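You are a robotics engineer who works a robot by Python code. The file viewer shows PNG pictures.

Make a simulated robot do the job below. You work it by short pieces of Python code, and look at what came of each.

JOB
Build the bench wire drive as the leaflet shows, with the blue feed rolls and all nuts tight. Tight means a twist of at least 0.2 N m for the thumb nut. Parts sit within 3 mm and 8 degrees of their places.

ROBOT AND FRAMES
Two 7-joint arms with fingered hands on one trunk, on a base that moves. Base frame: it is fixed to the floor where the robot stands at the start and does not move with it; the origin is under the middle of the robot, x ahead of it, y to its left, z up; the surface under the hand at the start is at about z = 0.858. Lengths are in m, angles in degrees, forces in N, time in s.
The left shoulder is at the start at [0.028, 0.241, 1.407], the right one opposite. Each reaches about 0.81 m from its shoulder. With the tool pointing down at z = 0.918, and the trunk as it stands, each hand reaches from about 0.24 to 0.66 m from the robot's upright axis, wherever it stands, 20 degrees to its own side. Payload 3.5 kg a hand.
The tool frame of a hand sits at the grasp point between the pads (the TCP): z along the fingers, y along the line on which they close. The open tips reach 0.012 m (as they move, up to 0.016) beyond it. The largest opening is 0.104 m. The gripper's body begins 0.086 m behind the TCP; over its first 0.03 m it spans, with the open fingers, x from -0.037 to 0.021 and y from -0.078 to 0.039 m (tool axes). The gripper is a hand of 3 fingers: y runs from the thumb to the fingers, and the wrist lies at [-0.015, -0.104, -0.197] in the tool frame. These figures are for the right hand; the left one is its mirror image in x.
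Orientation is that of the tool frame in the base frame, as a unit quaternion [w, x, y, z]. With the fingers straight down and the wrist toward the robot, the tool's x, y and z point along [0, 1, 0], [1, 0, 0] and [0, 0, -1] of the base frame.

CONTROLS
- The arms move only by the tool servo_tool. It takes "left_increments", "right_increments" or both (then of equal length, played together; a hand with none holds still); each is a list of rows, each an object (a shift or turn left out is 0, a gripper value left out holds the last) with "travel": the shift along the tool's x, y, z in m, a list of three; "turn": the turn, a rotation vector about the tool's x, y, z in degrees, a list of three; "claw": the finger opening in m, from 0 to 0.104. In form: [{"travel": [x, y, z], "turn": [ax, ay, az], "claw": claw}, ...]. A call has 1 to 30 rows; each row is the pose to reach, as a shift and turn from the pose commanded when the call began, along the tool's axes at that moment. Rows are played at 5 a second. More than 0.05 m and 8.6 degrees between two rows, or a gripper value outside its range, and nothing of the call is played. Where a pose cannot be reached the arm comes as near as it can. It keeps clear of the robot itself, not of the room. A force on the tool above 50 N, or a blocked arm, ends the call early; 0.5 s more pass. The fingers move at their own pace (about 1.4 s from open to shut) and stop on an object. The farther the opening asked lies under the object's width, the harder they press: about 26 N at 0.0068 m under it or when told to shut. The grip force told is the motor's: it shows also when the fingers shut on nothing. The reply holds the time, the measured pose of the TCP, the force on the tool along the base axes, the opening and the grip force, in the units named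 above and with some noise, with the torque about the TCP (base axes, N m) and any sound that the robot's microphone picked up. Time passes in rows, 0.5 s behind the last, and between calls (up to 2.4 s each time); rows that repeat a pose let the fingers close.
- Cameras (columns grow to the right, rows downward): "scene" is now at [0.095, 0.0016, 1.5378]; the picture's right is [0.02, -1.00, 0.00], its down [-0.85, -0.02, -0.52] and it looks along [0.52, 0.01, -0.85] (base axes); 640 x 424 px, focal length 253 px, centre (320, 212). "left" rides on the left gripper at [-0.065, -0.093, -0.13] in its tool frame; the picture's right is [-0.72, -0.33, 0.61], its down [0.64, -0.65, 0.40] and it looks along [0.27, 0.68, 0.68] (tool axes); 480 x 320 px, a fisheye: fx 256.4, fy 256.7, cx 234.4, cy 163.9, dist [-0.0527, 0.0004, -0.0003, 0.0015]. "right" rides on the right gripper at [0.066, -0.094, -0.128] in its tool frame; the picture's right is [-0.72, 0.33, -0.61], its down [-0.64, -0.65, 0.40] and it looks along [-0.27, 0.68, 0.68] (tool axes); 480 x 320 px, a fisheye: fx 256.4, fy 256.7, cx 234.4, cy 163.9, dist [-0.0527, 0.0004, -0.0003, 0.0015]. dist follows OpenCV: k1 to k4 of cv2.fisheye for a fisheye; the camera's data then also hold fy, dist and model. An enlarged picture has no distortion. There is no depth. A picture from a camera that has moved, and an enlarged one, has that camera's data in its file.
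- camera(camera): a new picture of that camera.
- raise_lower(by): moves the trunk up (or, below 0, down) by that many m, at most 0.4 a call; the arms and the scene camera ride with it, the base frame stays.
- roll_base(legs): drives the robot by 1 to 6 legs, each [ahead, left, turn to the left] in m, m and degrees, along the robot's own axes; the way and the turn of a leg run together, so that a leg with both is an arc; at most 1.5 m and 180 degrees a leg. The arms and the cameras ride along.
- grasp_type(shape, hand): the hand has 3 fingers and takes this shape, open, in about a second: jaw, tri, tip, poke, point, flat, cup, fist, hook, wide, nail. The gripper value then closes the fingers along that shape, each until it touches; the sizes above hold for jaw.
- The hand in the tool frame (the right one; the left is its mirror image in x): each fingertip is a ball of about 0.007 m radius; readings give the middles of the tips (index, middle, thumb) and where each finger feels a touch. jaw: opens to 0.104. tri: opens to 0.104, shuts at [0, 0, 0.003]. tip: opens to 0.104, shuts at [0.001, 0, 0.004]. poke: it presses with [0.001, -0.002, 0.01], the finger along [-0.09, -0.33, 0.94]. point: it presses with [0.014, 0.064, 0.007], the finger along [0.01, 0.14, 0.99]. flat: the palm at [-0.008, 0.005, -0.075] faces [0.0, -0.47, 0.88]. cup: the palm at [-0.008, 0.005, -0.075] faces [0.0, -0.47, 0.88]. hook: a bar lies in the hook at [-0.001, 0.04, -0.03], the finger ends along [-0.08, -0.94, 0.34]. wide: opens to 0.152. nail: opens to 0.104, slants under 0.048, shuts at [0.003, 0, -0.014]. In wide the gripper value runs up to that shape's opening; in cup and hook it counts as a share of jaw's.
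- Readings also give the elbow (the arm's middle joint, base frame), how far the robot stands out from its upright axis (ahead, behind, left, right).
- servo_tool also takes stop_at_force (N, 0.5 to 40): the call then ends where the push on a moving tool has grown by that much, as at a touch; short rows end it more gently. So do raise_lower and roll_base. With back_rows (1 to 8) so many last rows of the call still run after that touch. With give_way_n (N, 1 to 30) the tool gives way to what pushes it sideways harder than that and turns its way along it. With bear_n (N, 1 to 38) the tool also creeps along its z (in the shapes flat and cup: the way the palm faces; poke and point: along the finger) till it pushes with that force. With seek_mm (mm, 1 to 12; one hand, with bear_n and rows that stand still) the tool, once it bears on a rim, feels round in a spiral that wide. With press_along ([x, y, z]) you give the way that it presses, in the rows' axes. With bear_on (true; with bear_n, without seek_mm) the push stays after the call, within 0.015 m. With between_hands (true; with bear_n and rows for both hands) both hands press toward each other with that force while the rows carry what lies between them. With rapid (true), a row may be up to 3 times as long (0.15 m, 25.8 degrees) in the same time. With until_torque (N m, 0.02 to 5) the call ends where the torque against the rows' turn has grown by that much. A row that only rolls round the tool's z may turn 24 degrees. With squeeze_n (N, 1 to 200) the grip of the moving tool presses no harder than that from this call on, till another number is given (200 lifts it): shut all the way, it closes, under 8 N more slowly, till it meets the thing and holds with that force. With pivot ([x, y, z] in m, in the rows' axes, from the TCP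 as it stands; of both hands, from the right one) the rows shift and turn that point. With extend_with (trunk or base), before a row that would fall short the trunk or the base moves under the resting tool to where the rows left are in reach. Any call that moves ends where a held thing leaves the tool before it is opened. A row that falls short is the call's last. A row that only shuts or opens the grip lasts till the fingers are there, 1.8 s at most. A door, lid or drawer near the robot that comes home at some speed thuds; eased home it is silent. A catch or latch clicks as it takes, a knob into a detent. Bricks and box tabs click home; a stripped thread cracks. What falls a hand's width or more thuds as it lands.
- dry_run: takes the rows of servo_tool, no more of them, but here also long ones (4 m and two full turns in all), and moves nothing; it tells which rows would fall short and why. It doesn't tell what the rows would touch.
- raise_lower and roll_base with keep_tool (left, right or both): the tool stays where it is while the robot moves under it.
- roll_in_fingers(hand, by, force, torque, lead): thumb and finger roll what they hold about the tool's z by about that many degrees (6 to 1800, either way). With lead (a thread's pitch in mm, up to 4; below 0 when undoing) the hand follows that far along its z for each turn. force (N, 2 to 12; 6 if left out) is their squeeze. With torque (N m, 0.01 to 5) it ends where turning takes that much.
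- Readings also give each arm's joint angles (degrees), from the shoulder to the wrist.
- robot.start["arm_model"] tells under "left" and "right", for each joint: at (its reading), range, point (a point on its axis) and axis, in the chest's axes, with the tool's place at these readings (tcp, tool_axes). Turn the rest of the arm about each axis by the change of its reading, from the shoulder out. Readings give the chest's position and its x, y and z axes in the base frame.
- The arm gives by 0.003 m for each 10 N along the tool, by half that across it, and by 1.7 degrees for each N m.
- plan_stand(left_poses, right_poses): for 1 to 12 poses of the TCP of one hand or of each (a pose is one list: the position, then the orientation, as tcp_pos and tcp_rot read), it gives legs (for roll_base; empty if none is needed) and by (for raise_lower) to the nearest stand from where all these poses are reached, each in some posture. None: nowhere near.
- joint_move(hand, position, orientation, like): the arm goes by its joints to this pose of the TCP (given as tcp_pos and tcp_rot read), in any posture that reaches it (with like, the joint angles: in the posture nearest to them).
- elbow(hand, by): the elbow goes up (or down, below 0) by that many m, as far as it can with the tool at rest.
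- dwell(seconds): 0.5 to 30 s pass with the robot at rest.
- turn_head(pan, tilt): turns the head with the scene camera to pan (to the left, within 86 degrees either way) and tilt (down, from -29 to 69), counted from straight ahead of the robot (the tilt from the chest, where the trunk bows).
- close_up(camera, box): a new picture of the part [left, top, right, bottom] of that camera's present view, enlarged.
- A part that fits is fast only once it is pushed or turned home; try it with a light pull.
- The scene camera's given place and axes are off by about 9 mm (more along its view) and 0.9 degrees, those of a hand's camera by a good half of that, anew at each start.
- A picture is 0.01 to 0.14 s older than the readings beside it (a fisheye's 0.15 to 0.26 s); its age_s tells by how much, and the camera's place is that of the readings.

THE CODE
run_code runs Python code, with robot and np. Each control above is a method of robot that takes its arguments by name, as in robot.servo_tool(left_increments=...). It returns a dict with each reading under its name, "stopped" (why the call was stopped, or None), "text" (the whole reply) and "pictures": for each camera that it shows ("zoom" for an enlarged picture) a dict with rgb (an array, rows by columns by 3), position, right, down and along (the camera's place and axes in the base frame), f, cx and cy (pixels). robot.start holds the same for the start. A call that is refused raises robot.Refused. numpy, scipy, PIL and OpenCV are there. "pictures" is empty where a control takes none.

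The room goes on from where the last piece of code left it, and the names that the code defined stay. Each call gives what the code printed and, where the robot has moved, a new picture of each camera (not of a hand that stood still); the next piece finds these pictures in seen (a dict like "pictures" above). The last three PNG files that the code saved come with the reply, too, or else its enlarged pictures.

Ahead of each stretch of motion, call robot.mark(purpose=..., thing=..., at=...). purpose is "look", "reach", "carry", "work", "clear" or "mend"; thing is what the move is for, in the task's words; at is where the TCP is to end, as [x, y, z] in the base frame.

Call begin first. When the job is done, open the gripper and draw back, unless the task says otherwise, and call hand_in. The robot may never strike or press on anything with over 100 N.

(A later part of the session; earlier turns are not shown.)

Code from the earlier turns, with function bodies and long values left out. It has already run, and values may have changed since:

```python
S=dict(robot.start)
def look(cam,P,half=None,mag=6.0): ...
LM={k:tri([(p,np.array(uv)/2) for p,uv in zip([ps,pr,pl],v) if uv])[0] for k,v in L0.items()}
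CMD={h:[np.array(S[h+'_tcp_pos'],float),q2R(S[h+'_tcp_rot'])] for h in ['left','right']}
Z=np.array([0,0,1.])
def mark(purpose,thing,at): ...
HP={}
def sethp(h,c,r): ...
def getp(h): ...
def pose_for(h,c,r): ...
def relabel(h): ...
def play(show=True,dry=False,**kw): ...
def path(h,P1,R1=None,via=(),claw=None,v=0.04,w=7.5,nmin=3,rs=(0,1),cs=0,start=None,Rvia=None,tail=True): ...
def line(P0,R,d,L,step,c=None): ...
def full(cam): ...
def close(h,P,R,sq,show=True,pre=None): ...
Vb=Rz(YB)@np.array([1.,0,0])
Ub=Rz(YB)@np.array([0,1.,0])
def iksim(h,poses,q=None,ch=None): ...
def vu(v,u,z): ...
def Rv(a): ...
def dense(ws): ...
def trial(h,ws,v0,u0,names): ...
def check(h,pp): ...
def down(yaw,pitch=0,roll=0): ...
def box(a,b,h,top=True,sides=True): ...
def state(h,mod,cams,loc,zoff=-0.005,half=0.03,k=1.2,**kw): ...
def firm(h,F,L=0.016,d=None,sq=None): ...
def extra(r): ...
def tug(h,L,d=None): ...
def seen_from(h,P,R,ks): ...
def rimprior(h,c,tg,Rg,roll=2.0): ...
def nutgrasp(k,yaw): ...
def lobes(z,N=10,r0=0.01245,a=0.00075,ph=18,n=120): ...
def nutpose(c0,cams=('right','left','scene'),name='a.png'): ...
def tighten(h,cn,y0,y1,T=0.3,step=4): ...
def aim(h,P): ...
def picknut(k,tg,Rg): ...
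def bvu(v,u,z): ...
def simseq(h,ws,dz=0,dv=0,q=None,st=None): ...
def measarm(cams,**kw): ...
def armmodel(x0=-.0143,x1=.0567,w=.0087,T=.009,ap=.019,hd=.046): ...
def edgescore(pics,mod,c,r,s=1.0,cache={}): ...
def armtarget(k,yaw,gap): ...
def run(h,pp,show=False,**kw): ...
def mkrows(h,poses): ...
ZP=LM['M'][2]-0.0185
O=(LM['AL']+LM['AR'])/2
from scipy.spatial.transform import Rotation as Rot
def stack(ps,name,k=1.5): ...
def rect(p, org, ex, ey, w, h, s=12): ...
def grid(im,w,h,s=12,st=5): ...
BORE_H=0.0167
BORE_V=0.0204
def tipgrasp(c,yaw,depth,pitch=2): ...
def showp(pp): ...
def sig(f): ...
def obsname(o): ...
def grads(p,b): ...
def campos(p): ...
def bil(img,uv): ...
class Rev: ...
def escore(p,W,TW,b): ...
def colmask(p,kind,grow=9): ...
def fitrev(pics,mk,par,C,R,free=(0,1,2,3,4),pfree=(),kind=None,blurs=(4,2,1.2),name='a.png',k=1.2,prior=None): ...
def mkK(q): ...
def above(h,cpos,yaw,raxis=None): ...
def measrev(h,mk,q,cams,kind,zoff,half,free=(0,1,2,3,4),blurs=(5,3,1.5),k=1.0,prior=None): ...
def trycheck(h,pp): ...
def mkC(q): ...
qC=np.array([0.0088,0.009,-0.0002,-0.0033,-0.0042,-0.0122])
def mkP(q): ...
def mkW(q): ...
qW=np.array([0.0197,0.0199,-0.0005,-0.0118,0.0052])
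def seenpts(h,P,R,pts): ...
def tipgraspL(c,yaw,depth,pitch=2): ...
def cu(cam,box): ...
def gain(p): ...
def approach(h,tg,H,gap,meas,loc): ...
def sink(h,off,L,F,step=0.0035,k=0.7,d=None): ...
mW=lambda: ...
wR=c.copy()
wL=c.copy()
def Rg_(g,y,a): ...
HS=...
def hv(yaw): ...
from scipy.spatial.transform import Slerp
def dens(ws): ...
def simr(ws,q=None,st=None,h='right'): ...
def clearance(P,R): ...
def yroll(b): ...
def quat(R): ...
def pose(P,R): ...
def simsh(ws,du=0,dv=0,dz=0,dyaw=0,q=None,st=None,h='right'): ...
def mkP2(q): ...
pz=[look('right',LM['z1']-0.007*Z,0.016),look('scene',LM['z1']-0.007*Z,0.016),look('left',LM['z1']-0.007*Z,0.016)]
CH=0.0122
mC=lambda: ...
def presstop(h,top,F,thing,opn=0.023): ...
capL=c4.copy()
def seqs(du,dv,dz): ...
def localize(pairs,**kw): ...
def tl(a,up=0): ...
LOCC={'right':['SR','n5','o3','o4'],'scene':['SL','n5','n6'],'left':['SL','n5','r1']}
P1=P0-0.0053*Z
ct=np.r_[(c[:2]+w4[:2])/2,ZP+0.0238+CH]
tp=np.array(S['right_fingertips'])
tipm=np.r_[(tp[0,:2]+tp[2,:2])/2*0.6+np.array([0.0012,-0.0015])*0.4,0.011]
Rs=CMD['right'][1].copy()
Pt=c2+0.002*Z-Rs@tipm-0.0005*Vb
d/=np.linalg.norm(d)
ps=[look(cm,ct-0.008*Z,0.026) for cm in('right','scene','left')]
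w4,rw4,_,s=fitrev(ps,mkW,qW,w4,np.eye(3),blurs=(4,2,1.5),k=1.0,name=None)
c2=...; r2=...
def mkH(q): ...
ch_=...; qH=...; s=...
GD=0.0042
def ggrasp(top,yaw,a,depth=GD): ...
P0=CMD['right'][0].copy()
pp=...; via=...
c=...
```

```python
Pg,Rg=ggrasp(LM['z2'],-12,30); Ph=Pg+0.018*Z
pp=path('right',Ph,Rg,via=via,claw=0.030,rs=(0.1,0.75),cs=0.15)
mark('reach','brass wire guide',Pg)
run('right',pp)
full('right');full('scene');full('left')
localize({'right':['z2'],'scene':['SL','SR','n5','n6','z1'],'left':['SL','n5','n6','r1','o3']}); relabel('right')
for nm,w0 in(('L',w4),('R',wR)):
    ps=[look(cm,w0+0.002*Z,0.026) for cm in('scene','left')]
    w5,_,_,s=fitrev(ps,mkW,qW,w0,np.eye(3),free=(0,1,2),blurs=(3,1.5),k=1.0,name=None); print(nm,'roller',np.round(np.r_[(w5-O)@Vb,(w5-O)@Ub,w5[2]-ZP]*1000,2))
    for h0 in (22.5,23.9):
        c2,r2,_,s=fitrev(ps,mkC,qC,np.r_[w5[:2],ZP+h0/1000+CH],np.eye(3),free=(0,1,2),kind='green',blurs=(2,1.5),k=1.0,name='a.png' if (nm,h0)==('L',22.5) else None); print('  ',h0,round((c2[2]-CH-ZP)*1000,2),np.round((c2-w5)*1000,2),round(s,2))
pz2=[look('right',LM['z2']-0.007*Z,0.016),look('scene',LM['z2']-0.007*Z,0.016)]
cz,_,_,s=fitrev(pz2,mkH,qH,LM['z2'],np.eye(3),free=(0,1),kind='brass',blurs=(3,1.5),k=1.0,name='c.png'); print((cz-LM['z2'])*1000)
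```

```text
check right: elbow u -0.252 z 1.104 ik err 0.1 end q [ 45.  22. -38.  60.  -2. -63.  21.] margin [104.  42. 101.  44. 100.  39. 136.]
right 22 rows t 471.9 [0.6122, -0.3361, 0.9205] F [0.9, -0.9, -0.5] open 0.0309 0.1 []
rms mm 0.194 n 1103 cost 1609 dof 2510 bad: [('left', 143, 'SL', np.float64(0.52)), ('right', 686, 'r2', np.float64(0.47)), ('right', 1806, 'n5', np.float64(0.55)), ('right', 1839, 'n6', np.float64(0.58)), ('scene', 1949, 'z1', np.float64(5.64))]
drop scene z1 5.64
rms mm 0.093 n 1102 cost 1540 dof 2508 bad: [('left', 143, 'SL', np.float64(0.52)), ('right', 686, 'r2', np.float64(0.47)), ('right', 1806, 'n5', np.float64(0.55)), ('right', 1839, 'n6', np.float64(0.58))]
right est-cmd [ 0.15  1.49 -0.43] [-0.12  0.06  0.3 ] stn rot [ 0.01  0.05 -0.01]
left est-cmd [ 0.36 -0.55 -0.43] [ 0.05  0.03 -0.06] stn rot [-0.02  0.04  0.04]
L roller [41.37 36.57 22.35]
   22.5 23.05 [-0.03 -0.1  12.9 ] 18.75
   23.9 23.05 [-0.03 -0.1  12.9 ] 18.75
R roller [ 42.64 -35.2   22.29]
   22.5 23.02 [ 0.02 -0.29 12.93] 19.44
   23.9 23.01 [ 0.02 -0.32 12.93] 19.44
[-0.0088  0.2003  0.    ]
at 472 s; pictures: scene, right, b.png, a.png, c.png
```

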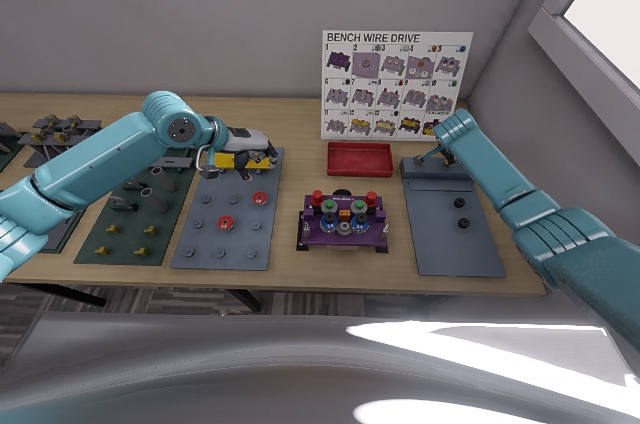

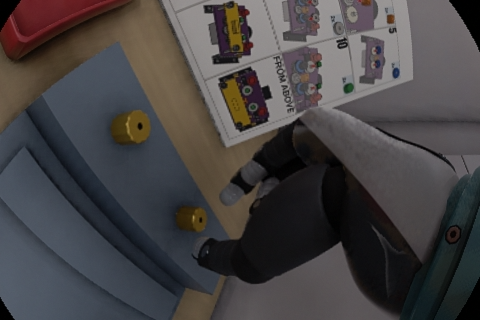

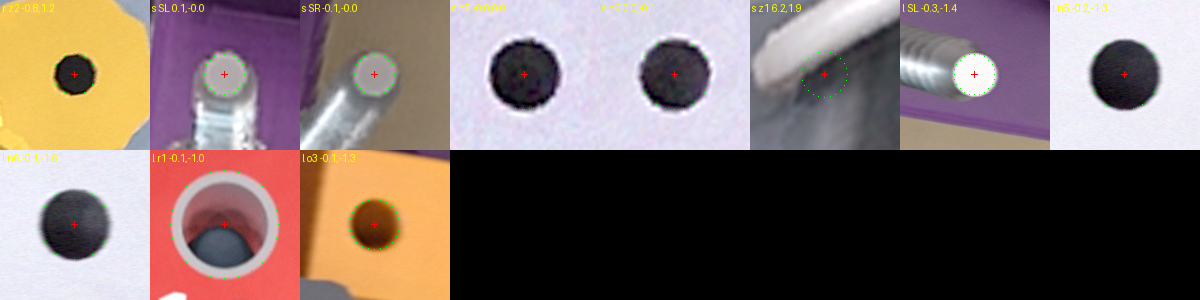

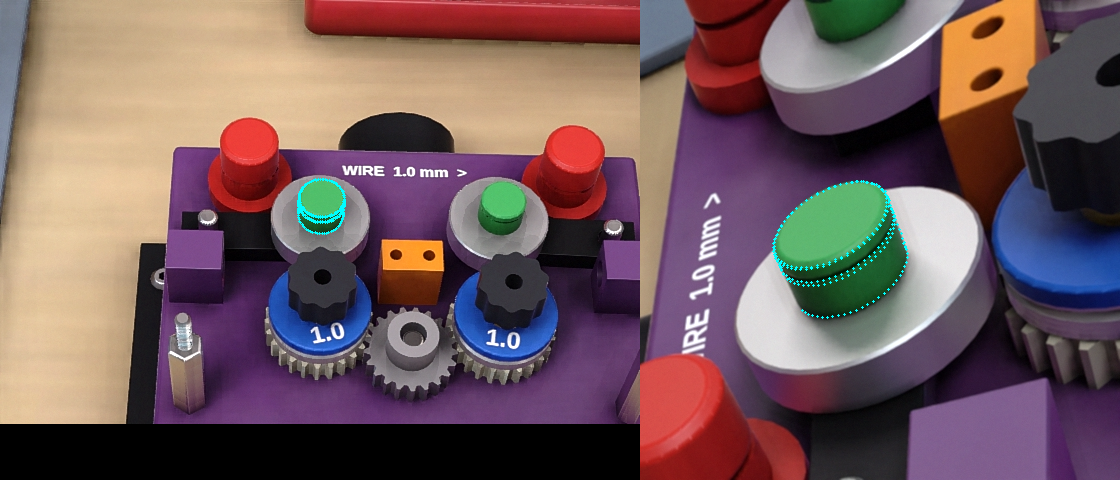

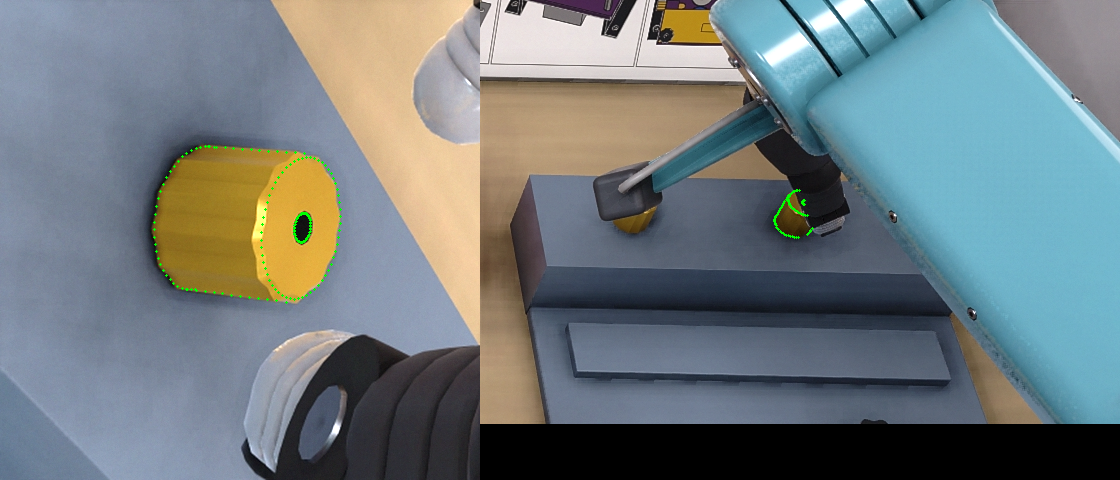

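```python
localize({'right':['z1','z2']}); relabel('right')
Pg,Rg=ggrasp(LM['z2'],-12,30)
run('right',path('right',Pg,Rg,v=0.006,nmin=5))
localize({'right':['z1','z2']}); relabel('right'); print((Pg-CMD['right'][0])*1000,S.get('right_touch'))
close('right',Pg,Rg,12)
localize({'right':['z1']}); relabel('right')
pz2=[look('right',LM['z2']-0.007*Z,0.016)]
cz,rz,_,s=fitrev(pz2,mkH,qH,LM['z2'],np.eye(3),free=(0,1,3,4),kind='brass',blurs=(3,1.5),k=1.2,name='a.png'); print((cz-LM['z2'])*1000,np.degrees(rz[:,2]))
sethp('right',cz,rz)
```

```text
rms mm 0.093 n 1104 cost 1541 dof 2512 bad: [('left', 143, 'SL', np.float64(0.52)), ('right', 686, 'r2', np.float64(0.47)), ('right', 1806, 'n5', np.float64(0.55)), ('right', 1839, 'n6', np.float64(0.58))]
right est-cmd [ 0.12 -0.34 -0.14] [ 0.03 -0.01 -0.02] stn rot [0.   0.03 0.03]
  check right: elbow u -0.208 z 1.127 ik err 0.1 end q [ 44.  21. -38.  56.  -3. -60.  22.] margin [110.  44. 109.  54. 161.  52. 150.]
right 5 rows t 473.3 [0.6117, -0.3377, 0.9034] F [-0.9, -0.6, 1.0] open 0.0309 0.1 []
rms mm 0.093 n 1106 cost 1553 dof 2519 bad: [('left', 143, 'SL', np.float64(0.52)), ('right', 686, 'r2', np.float64(0.47)), ('right', 1806, 'n5', np.float64(0.55)), ('right', 1839, 'n6', np.float64(0.58))]
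right est-cmd [-0.08 -0.08 -0.37] [-0.1   0.04 -0.35] stn rot [-0.02 -0.05 -0.  ]
[0.0831 0.078  0.3713] None
grip 0.0155 2.8 F [-0.6, 0.0, 0.4] tips [[-0.0006, 0.0142, 0.0041], [-0.009, -0.0025, -0.047], [-0.0005, -0.0155, 0.0031]] touch [[0.0018, 0.0093, 0.0036], None, [-0.0008, -0.0096, 0.0035]] None
rms mm 0.093 n 1107 cost 1561 dof 2524 bad: [('left', 143, 'SL', np.float64(0.52)), ('right', 686, 'r2', np.float64(0.47)), ('right', 1806, 'n5', np.float64(0.55)), ('right', 1839, 'n6', np.float64(0.58))]
right est-cmd [-0.31  0.37  0.02] [-0.03 -0.03  0.19] stn rot [ 0.04 -0.01 -0.  ]
[ 0.1237 -0.3784  0.    ] [-0.2536 -1.5337 57.2747]
in hand [-1.95  0.28  0.2 ] tilt (np.float64(0.12), np.float64(-31.58))
at 474 s; pictures: scene, right, b.png, a.png
```

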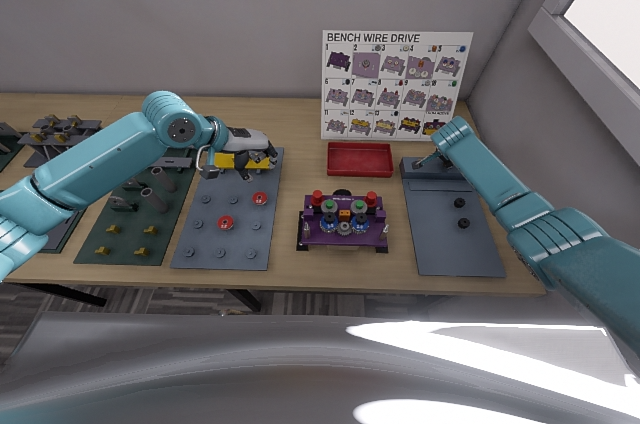

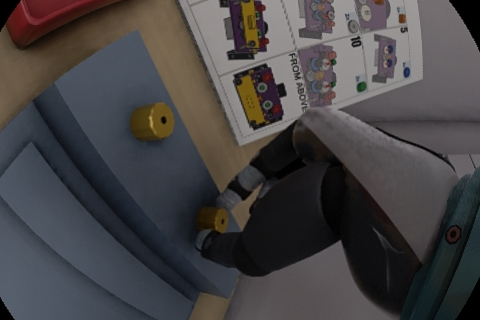

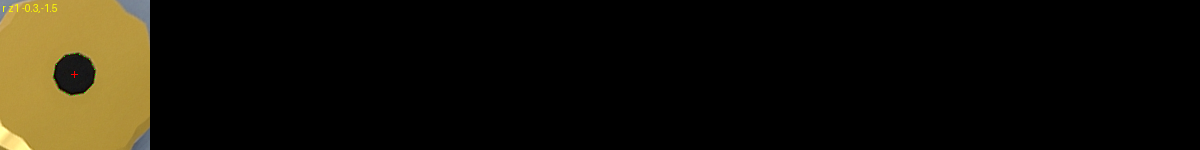

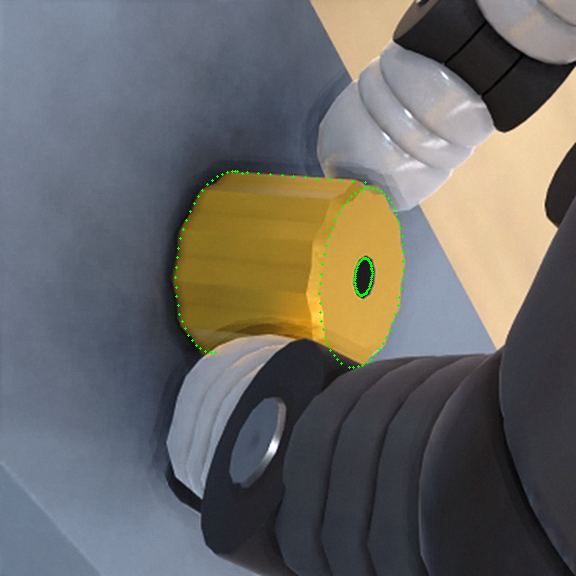

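```python
P0,Rs=CMD['right'][0].copy(),CMD['right'][1].copy()
play(right=[(P0,Rs,0.0)]*2,squeeze_n=14,show=False); print(S['right_finger_force'],S['right_opening'],S['right_fingertips'],S.get('right_touch'),S['right_force'],extra(S))
```

```text
14.4 0.0154 [[0.0001, 0.0135, 0.004], [-0.0092, -0.0031, -0.0526], [-0.0004, -0.0138, 0.0019]] [[0.0017, 0.0086, 0.0025], None, [-0.0002, -0.0094, 0.0032]] [-0.3, 0.0, 0.6] []
at 475 s; pictures: scene
```

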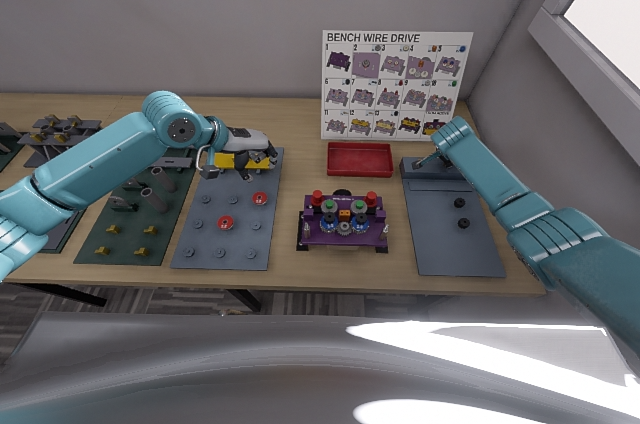

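```python
mark('carry','brass wire guide',bvu(BORE_V,-0.107,ZP+BORE_H))
play(right=line(P0,Rs,Z,0.044,0.0055),stop_at_force=5,show=False); print(S['stopped'],S['right_finger_force'],S['right_force'],extra(S))
localize({'right':['z1']}); relabel('right')
c,r=getp('right')
pg=[look('right',c-0.022*r[:,2],0.032),look('left',c-0.022*r[:,2],0.032),look('scene',c-0.022*r[:,2],0.032)]
stack([gain(p) for p in pg],'a.png',1.1)
```

```text
None 13.9 [0.5, 1.1, -1.3] []
rms mm 0.093 n 1108 cost 1572 dof 2529 bad: [('left', 143, 'SL', np.float64(0.52)), ('right', 686, 'r2', np.float64(0.47)), ('right', 1806, 'n5', np.float64(0.55)), ('right', 1839, 'n6', np.float64(0.58))]
right est-cmd [-0.36 -0.25  0.  ] [ 0.07 -0.02  0.06] stn rot [ 0.04 -0.05 -0.  ]
at 477 s; pictures: scene, right, b.png, a.png
```

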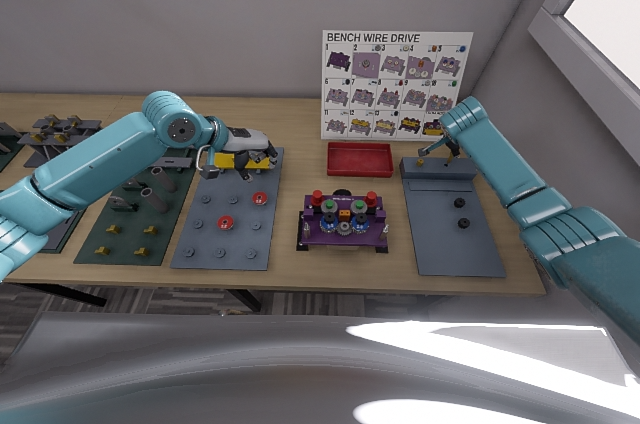

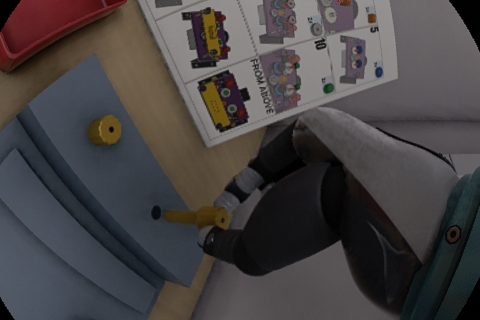

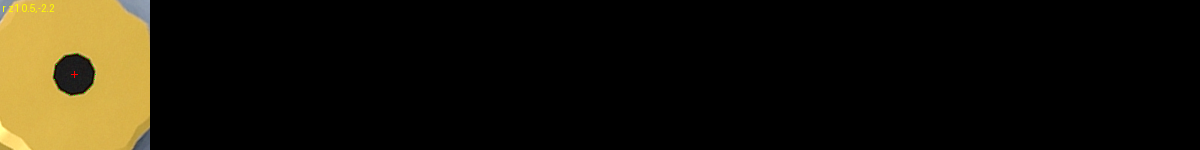

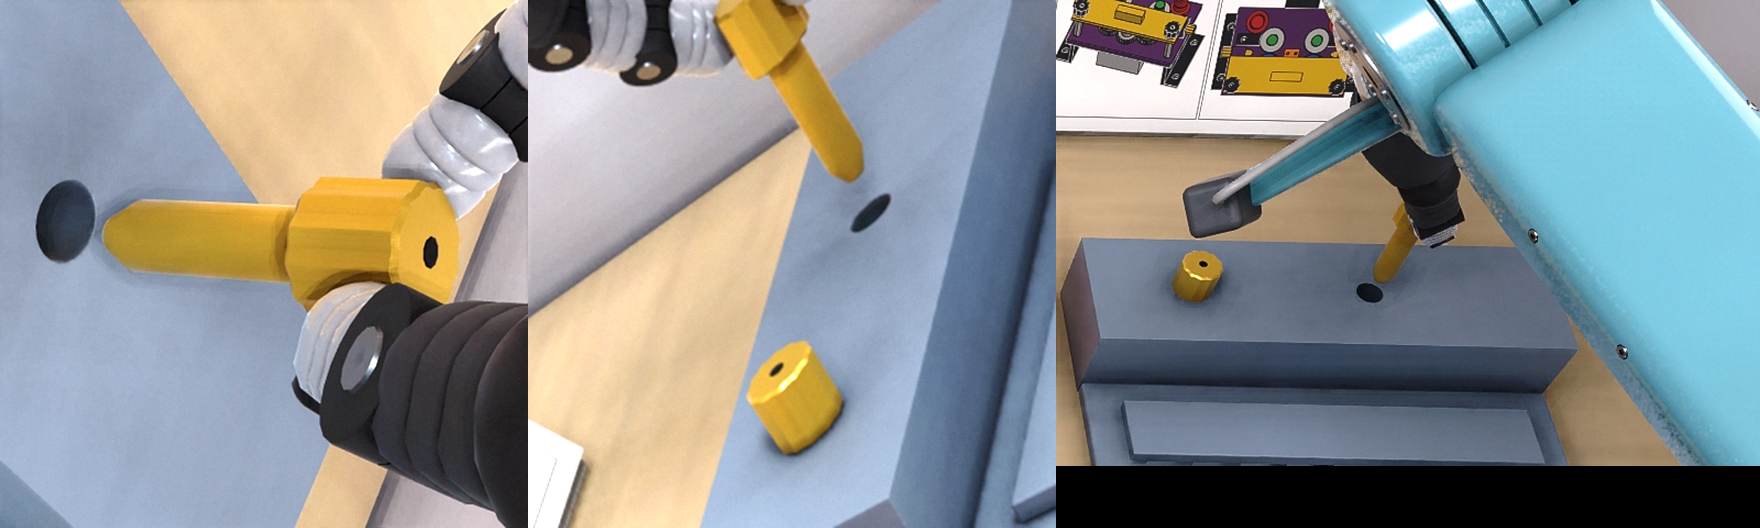

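```python
localize({'right':['z1'],'scene':['SL','SR','n5','n6','z1'],'left':['SL','n5','n6','r1','o3','z1']}); relabel('right')
pg=[look('right',c-0.024*r[:,2],0.032),look('left',c-0.024*r[:,2],0.032),look('scene',c-0.024*r[:,2],0.032)]
class Rev2(Rev):
    def __init__(s,cyl,rings,sil,cone): Rev.__init__(s,cyl,rings,sil); s.cone=cone
    def pts(s,cam,**k):
        P,T=Rev.pts(s,cam); r0,z0,r1,z1=s.cone
        d=np.hypot(cam[0],cam[1]);a0=np.arctan2(cam[1],cam[0]);sl=(r0-r1)/(z0-z1)
        ca=np.clip((r0+sl*(cam[2]-z0))/d,-0.99,0.99);t=np.linspace(0,1,8)
        for sg in(-1,1):
            a=a0+sg*np.arccos(ca);rr=r0+(r1-r0)*t;zz=z0+(z1-z0)*t
            Q=np.c_[rr*np.cos(a),rr*np.sin(a),zz];dd=Q[-1]-Q[0]
            P=np.vstack([P,Q]);T=np.vstack([T,np.tile(dd/np.linalg.norm(dd),(8,1))])
        return P,T
def mkG(q):
    rb,zh,rs,zs,rt,zt=q;zm=(zh+zs)/2
    return Rev2([(rb,zh,-0.0007),(rs,zs,zh),((rs+rt)/2,zt+0.001,zs)],[(0.0083,0),(rb,zh),(0.0017,0),(rt,zt)],[(rb,zh,-0.0007),(rs,zs,zm),(rs,zm,zh-0.001)],(rs,zs,rt,zt))
qG=[0.0087,-0.0152,0.005,-0.044,0.0025,-0.050]
cg,rg,qG,s=fitrev(pg,mkG,qG,c,r,pfree=range(6),kind='brass',blurs=(6,4,2,1.5),k=1.0); print((cg-c)*1000,np.degrees(rg[:,2]),qG*1000,s)
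```

```text
rms mm 0.093 n 1120 cost 1578 dof 2553 bad: [('left', 143, 'SL', np.float64(0.52)), ('right', 686, 'r2', np.float64(0.47)), ('right', 1806, 'n5', np.float64(0.55)), ('right', 1839, 'n6', np.float64(0.58))]
right est-cmd [-0.04 -0.   -0.02] [-0.  0.  0.] stn rot [ 0.04 -0.06 -0.01]
left est-cmd [ 0.29 -0.57 -0.42] [ 0.06  0.03 -0.04] stn rot [-0.03  0.04  0.03]
[0.238  1.1818 0.4591] [ 1.8965 -0.5778 57.2615] [  8.676  -15.489    4.6666 -45.6226   2.479  -49.8071] 18.46255208472378
at 477 s; pictures: b.png, a.png
```

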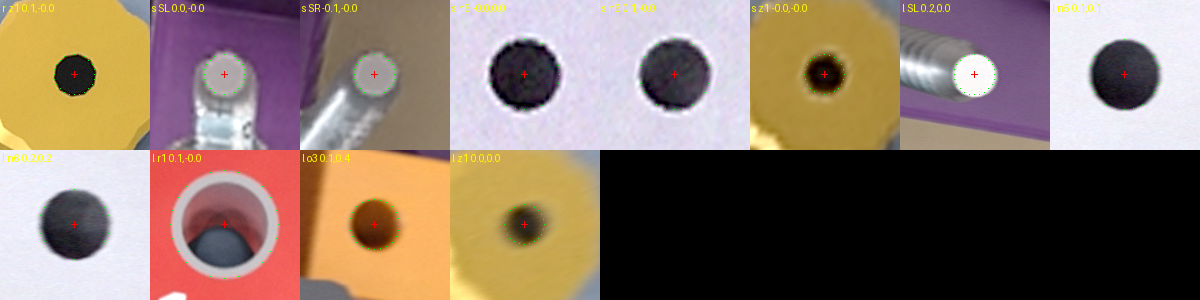

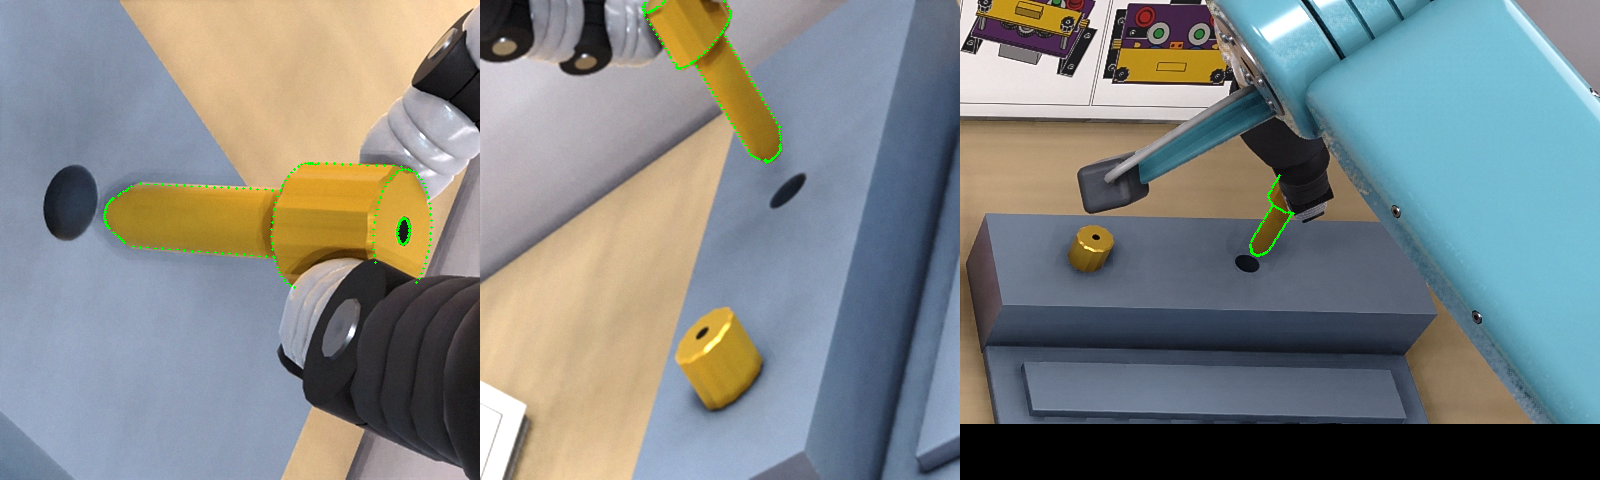

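```python
sethp('right',cg,rg); GL=0.050;GH=0.016
def gpose(side,gap,b=0,dv=0,dz=0):
    """tool pose with the guide's tip `gap` outside the block's outer face; side=+1 left, -1 right"""
    ax=side*Ub; top=bvu(BORE_V+dv,side*(0.097+gap+GL),ZP+BORE_H+dz)
    c,r=getp('right');Rt=CMD['right'][1]
    a0=r[:,2]; y0=Rt[:,1]-(Rt[:,1]@a0)*a0; y0/=np.linalg.norm(y0)
    y1=yroll(b)
    Q=np.c_[y1,np.cross(ax,y1),ax]@np.c_[y0,np.cross(a0,y0),a0].T
    return pose_for('right',top,Q@r)
def tipat(P,R):
    ch,rh=HP['right']; return P+R@(ch-GL*rh[:,2])
P0=CMD['right'][0].copy()
P1,R1=gpose(-1,0.006,b=3)
via=[P0+0.012*Z-0.02*Vb,bvu(0.12,-0.27,0.975),bvu(0.04,-0.20,0.955),P1-0.022*Ub+0.003*Z]
pp=path('right',P1,R1,via=via,rs=(0.12,0.8),w=7)
for P,R,_ in pp:
    t=tipat(P,R);hs=P+HS[:,:3]@R.T
    print(np.round(np.r_[(P-O)@Vb,(P-O)@Ub,P[2]]*1000),'tip',np.round(np.r_[(t-O)@Vb,(t-O)@Ub,t[2]]*1000),'hand umin %.0f'%(((hs-O)@Ub-HS[:,3]).min()*1000),'clr %.0f %s'%(clearance(P,R)[0][0]*1000,clearance(P,R)[0][1]))
trycheck('right',pp+[(P1+0.04*Ub,R1,None)])
```

```text
in hand [-1.14  0.31 -0.83] tilt (np.float64(2.33), np.float64(-30.14))
[ 229. -309.  947.] tip [ 227. -309.  898.] hand umin -320 clr 105 n4
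[ 223. -307.  950.] tip [ 222. -308.  901.] hand umin -319 clr 102 n4
[ 213. -305.  952.] tip [ 212. -305.  904.] hand umin -316 clr 98 n4
[ 200. -300.  955.] tip [ 199. -298.  907.] hand umin -310 clr 91 n4
[ 184. -292.  958.] tip [ 183. -286.  910.] hand umin -303 clr 86 n4
[ 167. -283.  960.] tip [ 166. -272.  912.] hand umin -298 clr 82 n4
[ 151. -274.  961.] tip [ 150. -257.  915.] hand umin -307 clr 82 n4
[ 135. -264.  961.] tip [ 134. -242.  917.] hand umin -318 clr 84 n4
[ 119. -254.  960.] tip [ 119. -227.  920.] hand umin -331 clr 89 n4
[ 103. -243.  959.] tip [ 104. -212.  922.] hand umin -344 clr 95 n4
[  88. -232.  958.] tip [  89. -196.  925.] hand umin -354 clr 102 n2
[  73. -221.  956.] tip [  74. -181.  927.] hand umin -364 clr 106 n2
[  59. -208.  953.] tip [  60. -166.  929.] hand umin -371 clr 114 n2
[  46. -196.  949.] tip [  47. -151.  931.] hand umin -376 clr 107 kR
[  36. -184.  946.] tip [  36. -137.  933.] hand umin -381 clr 93 SR
[  28. -174.  943.] tip [  29. -126.  935.] hand umin -385 clr 81 SR
[  24. -167.  940.] tip [  24. -118.  937.] hand umin -386 clr 71 SR
[  21. -161.  938.] tip [  22. -112.  938.] hand umin -384 clr 65 SR
[  20. -156.  937.] tip [  21. -108.  937.] hand umin -380 clr 61 SR
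[  20. -154.  937.] tip [  20. -105.  936.] hand umin -378 clr 58 SR
[  20. -152.  937.] tip [  20. -104.  936.] hand umin -376 clr 57 SR
[  20. -152.  937.] tip [  20. -103.  936.] hand umin -376 clr 57 SR
[  20. -152.  937.] tip [  20. -103.  936.] hand umin -376 clr 56 SR
  check right: elbow u -0.295 z 1.054 ik err 0.1 end q [ -8.  25.  -4. 101.  83. -41.   1.] margin [ 57.  47. 111.  36.  73.  40. 147.]
at 477 s; pictures: none, as the robot has not moved
```

```python
mark('carry','brass wire guide',P1)
run('right',pp)
full('right');full('scene');full('left')
print(seenpts('right',P1,R1,dict(sr=LM['SR'],n5_=LM['n5'],n6_=LM['n6'],o=LM['o4'],sl=LM['SL'],z=LM['z1'])))
```

```text
check right: elbow u -0.295 z 1.061 ik err 0.1 end q [ -9.  28.   1.  98.  91. -45.  -5.] margin [ 57.  47. 111.  36.  73.  40. 147.]
right 23 rows t 482.1 [0.431, -0.1472, 0.9392] F [-0.3, -0.1, 0.2] open 0.015 13.9 []
{'sr': [73.0, 216.0], 'n5_': [54.0, 197.0], 'n6_': [84.0, 203.0], 'o': [90.0, 198.0], 'sl': [15.0, 198.0], 'z': [341.0, 110.0]}
at 482 s; pictures: scene, right
```

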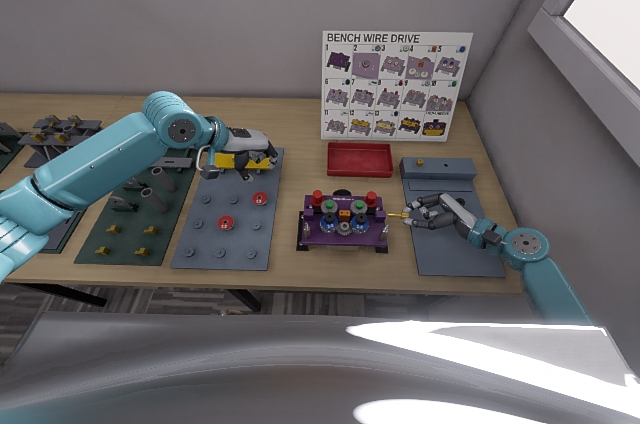

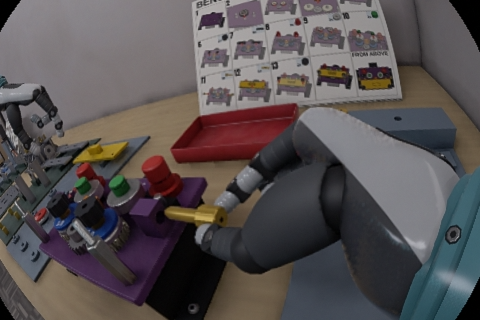

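```python
LOCG={'right':['SR','n5','n6','o4'],'scene':['SL','SR','n5','n6'],'left':['SL','n5','n6','r1']}
localize(LOCG); relabel('right')
def bore(side): return bvu(BORE_V,side*0.097,ZP+BORE_H)
def mG(side,cams=('right','scene'),blurs=(6,4,2,1.5),mk=None):
    c,r=getp('right'); ps=[look(cm,c-0.032*r[:,2],0.034) for cm in cams]
    c,r,_,s=fitrev(ps,mk or mkG,qG,c,r,kind='brass',blurs=blurs,k=1.2); sethp('right',c,r)
    t=c-GL*r[:,2]-bore(side); hd=c-bore(side); f=lambda x:np.round(np.r_[x@Vb,x@Ub*side,x[2]]*1000,2)
    print('tip (v,out,z)',f(t),'head top',f(hd),'axis err (v,z) deg',np.round(np.degrees([r[:,2]@Vb,r[2,2]]),2),'score %.1f'%s)
    ims=[grid(rect(ps[0],bore(side),Vb,Z,0.03,0.03,s=16),0.03,0.03,s=16)]
    stack(ims,'c.png',1.0)
    return c,r,t
c,r,t=mG(-1)
```

```text
rms mm 0.200 n 1132 cost 1746 dof 2580 bad: [('left', 143, 'SL', np.float64(0.52)), ('right', 686, 'r2', np.float64(0.47)), ('right', 1806, 'n5', np.float64(0.55)), ('right', 1839, 'n6', np.float64(0.58)), ('right', 2002, 'o4', np.float64(5.96))]
drop right o4 5.96
rms mm 0.092 n 1131 cost 1593 dof 2578 bad: [('left', 143, 'SL', np.float64(0.52)), ('right', 686, 'r2', np.float64(0.47)), ('right', 1806, 'n5', np.float64(0.55)), ('right', 1839, 'n6', np.float64(0.58))]
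right est-cmd [1.95 1.87 1.31] [ 0.18 -0.05 -0.31] stn rot [0.03 0.02 0.03]
left est-cmd [ 0.32 -0.58 -0.41] [ 0.06  0.03 -0.05] stn rot [-0.03  0.04  0.03]
in hand [-0.24  0.02 -0.88] tilt (np.float64(-2.63), np.float64(-29.11))
tip (v,out,z) [5.37 3.59 1.56] head top [ 1.29 53.42  2.1 ] axis err (v,z) deg [-4.67  0.61] score 18.7
at 482 s; pictures: b.png, a.png, c.png
```

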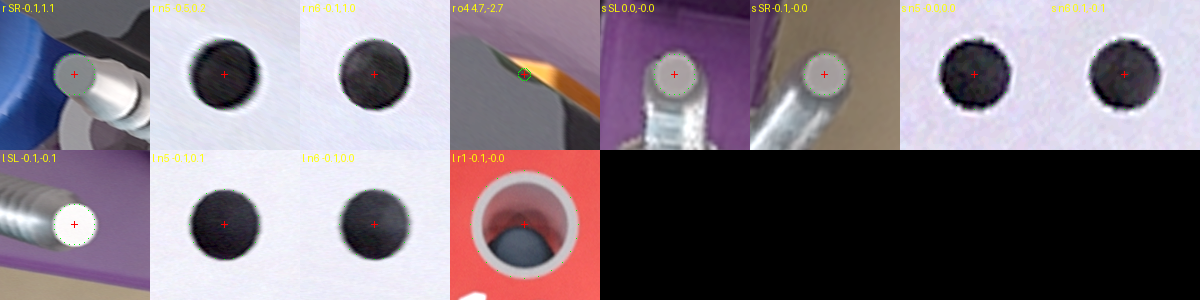

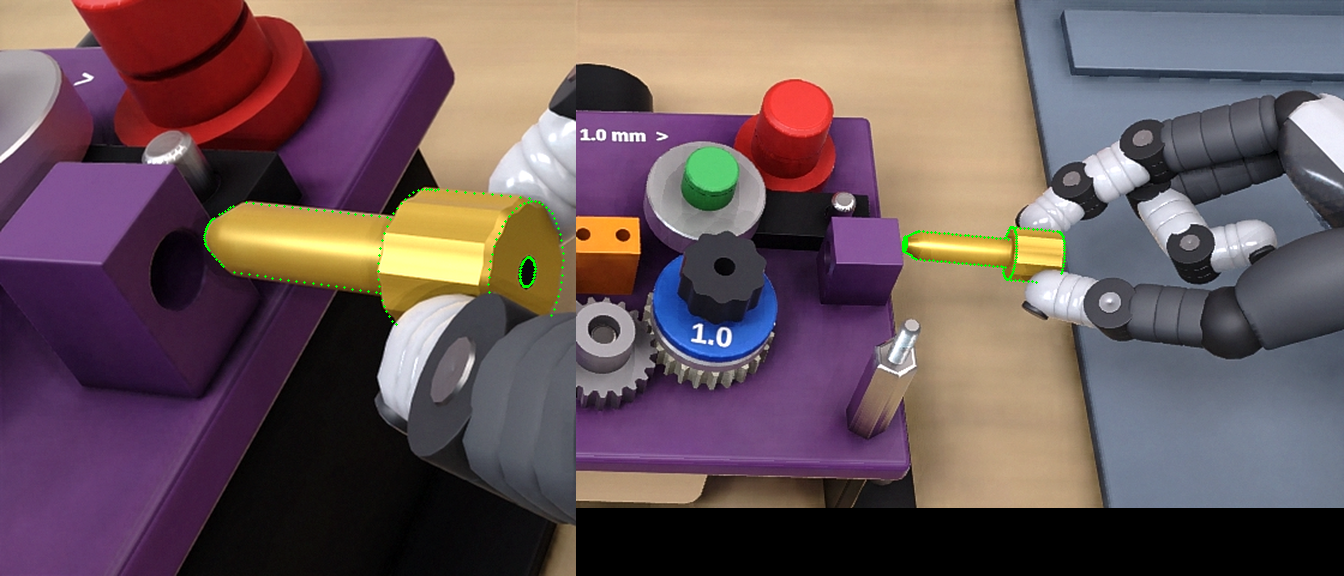

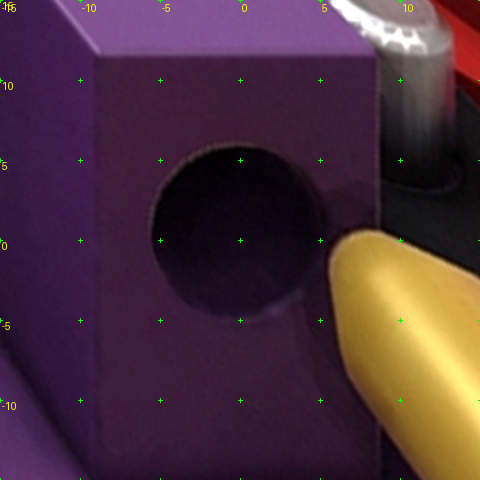

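```python
print(S['clock'],S['right_tcp_pos'],S['right_finger_force'],S['right_opening'])
BORE_H=0.0170;BORE_V=0.0203
LOCG={'right':['SR','n5','n6'],'scene':['SL','SR','n5','n6'],'left':['SL','n5','n6','r1']}
P1,R1=gpose(-1,0.003,b=3)
print((P1-CMD['right'][0])*1000,np.degrees(Rot.from_matrix(CMD['right'][1].T@R1).magnitude()))
mark('carry','brass wire guide',P1+0.037*Ub)
run('right',path('right',P1,R1,v=0.004,w=2,nmin=4))
localize(LOCG); relabel('right')
c,r,t=mG(-1)
```

```text
482.1 [0.431, -0.1472, 0.9392] 13.9 0.015
[-1.375   0.658  -1.7868] 4.713548251043447
  check right: elbow u -0.257 z 1.063 ik err 0.0 end q [ -5.  29.  -1.  94.  95. -49.  -9.] margin [ 58.  51. 146.  47.  69.  66. 163.]
right 4 rows t 483.2 [0.4295, -0.1465, 0.9366] F [1.0, 1.0, 0.1] open 0.015 13.9 []
rms mm 0.092 n 1142 cost 1609 dof 2606 bad: [('left', 143, 'SL', np.float64(0.52)), ('right', 686, 'r2', np.float64(0.47)), ('right', 1806, 'n5', np.float64(0.55)), ('right', 1839, 'n6', np.float64(0.58))]
right est-cmd [ 0.1  -0.48  0.22] [-0.01  0.02 -0.22] stn rot [0.11 0.07 0.12]
left est-cmd [ 0.35 -0.48 -0.46] [ 0.05  0.03 -0.04] stn rot [-0.03  0.03  0.03]
in hand [-0.84  0.3  -0.91] tilt (np.float64(-0.41), np.float64(-28.48))
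tip (v,out,z) [-0.99  3.79 -0.93] head top [ 0.49 53.77 -0.27] axis err (v,z) deg [1.69 0.75] score 19.1
at 483 s; pictures: scene, right, b.png, a.png, c.png
```

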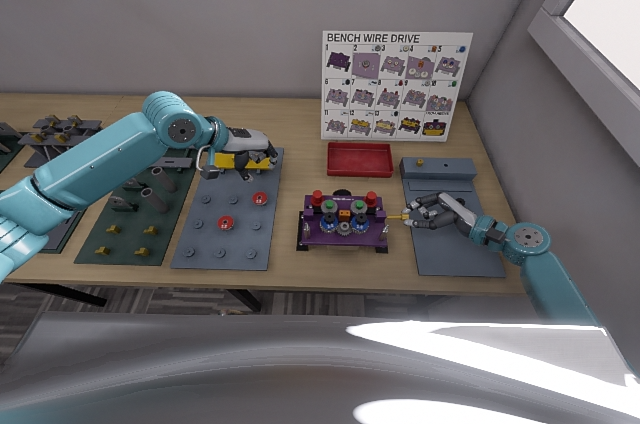

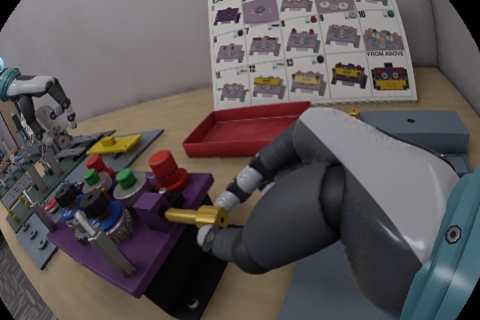

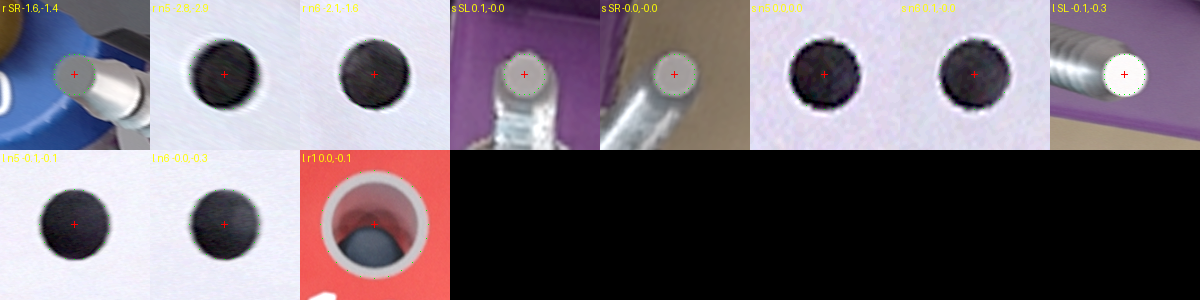

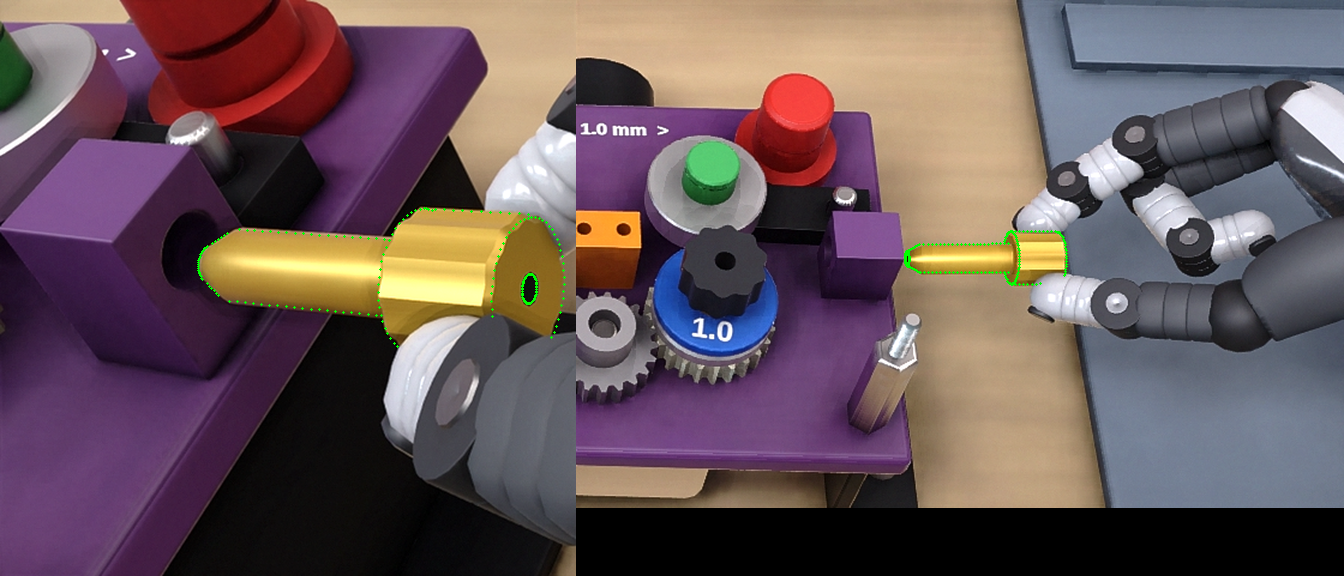

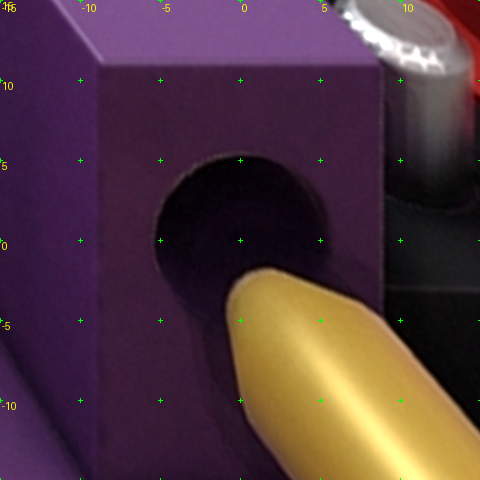

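```python
P0,R0_=CMD['right'][0].copy(),CMD['right'][1].copy()
P1,R1=gpose(-1,0.001,b=3)
Rm=Slerp([0,1],Rot.from_matrix([R0_,R1]))(0.7).as_matrix()
lat=(P1-P0)-((P1-P0)@Ub)*Ub
Pm=P0+0.8*lat+0.0025*Ub
rows=[(Pm,Rm,None)]+line(Pm,Rm,Ub,0.040,0.004)
play(right=rows,stop_at_force=5,show=False); print(S['stopped'],extra(S),S['right_force'],S['right_finger_force'],S.get('right_touch'))
localize(LOCG); relabel('right')
def mkGin(q):
    rb,zh,rs,zs,rt,zt=q
    return Rev2([(rb,zh,-0.0007),(0.009,-0.038,-0.0162)],[(0.0083,0),(rb,zh),(0.0017,0),(rt,zt)],[(rb,zh,-0.0007),(rs,zs,-0.039)],(rs,zs,rt,zt))
c,r,t=mG(-1,mk=mkGin)
```

```text
None [] [1.1, -4.2, -0.4] 14.1 [[0.001, 0.0091, 0.0028], None, [-0.0002, -0.0093, 0.0032]]
rms mm 0.092 n 1153 cost 1614 dof 2631 bad: [('left', 143, 'SL', np.float64(0.52)), ('right', 686, 'r2', np.float64(0.47)), ('right', 1806, 'n5', np.float64(0.55)), ('right', 1839, 'n6', np.float64(0.58))]
right est-cmd [-0.75 -3.43 -1.16] [-0.15 -0.    0.22] stn rot [ 0.02 -0.06  0.04]
left est-cmd [ 0.5  -0.63 -0.45] [ 0.07  0.08 -0.08] stn rot [-0.04  0.01  0.01]
in hand [-0.88  0.2  -1.8 ] tilt (np.float64(-1.22), np.float64(-29.07))
tip (v,out,z) [ -0.22 -34.43  -0.59] head top [-0.17 15.57 -0.82] axis err (v,z) deg [ 0.05 -0.26] score 18.4
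at 486 s; pictures: scene, right, b.png, a.png, c.png
```

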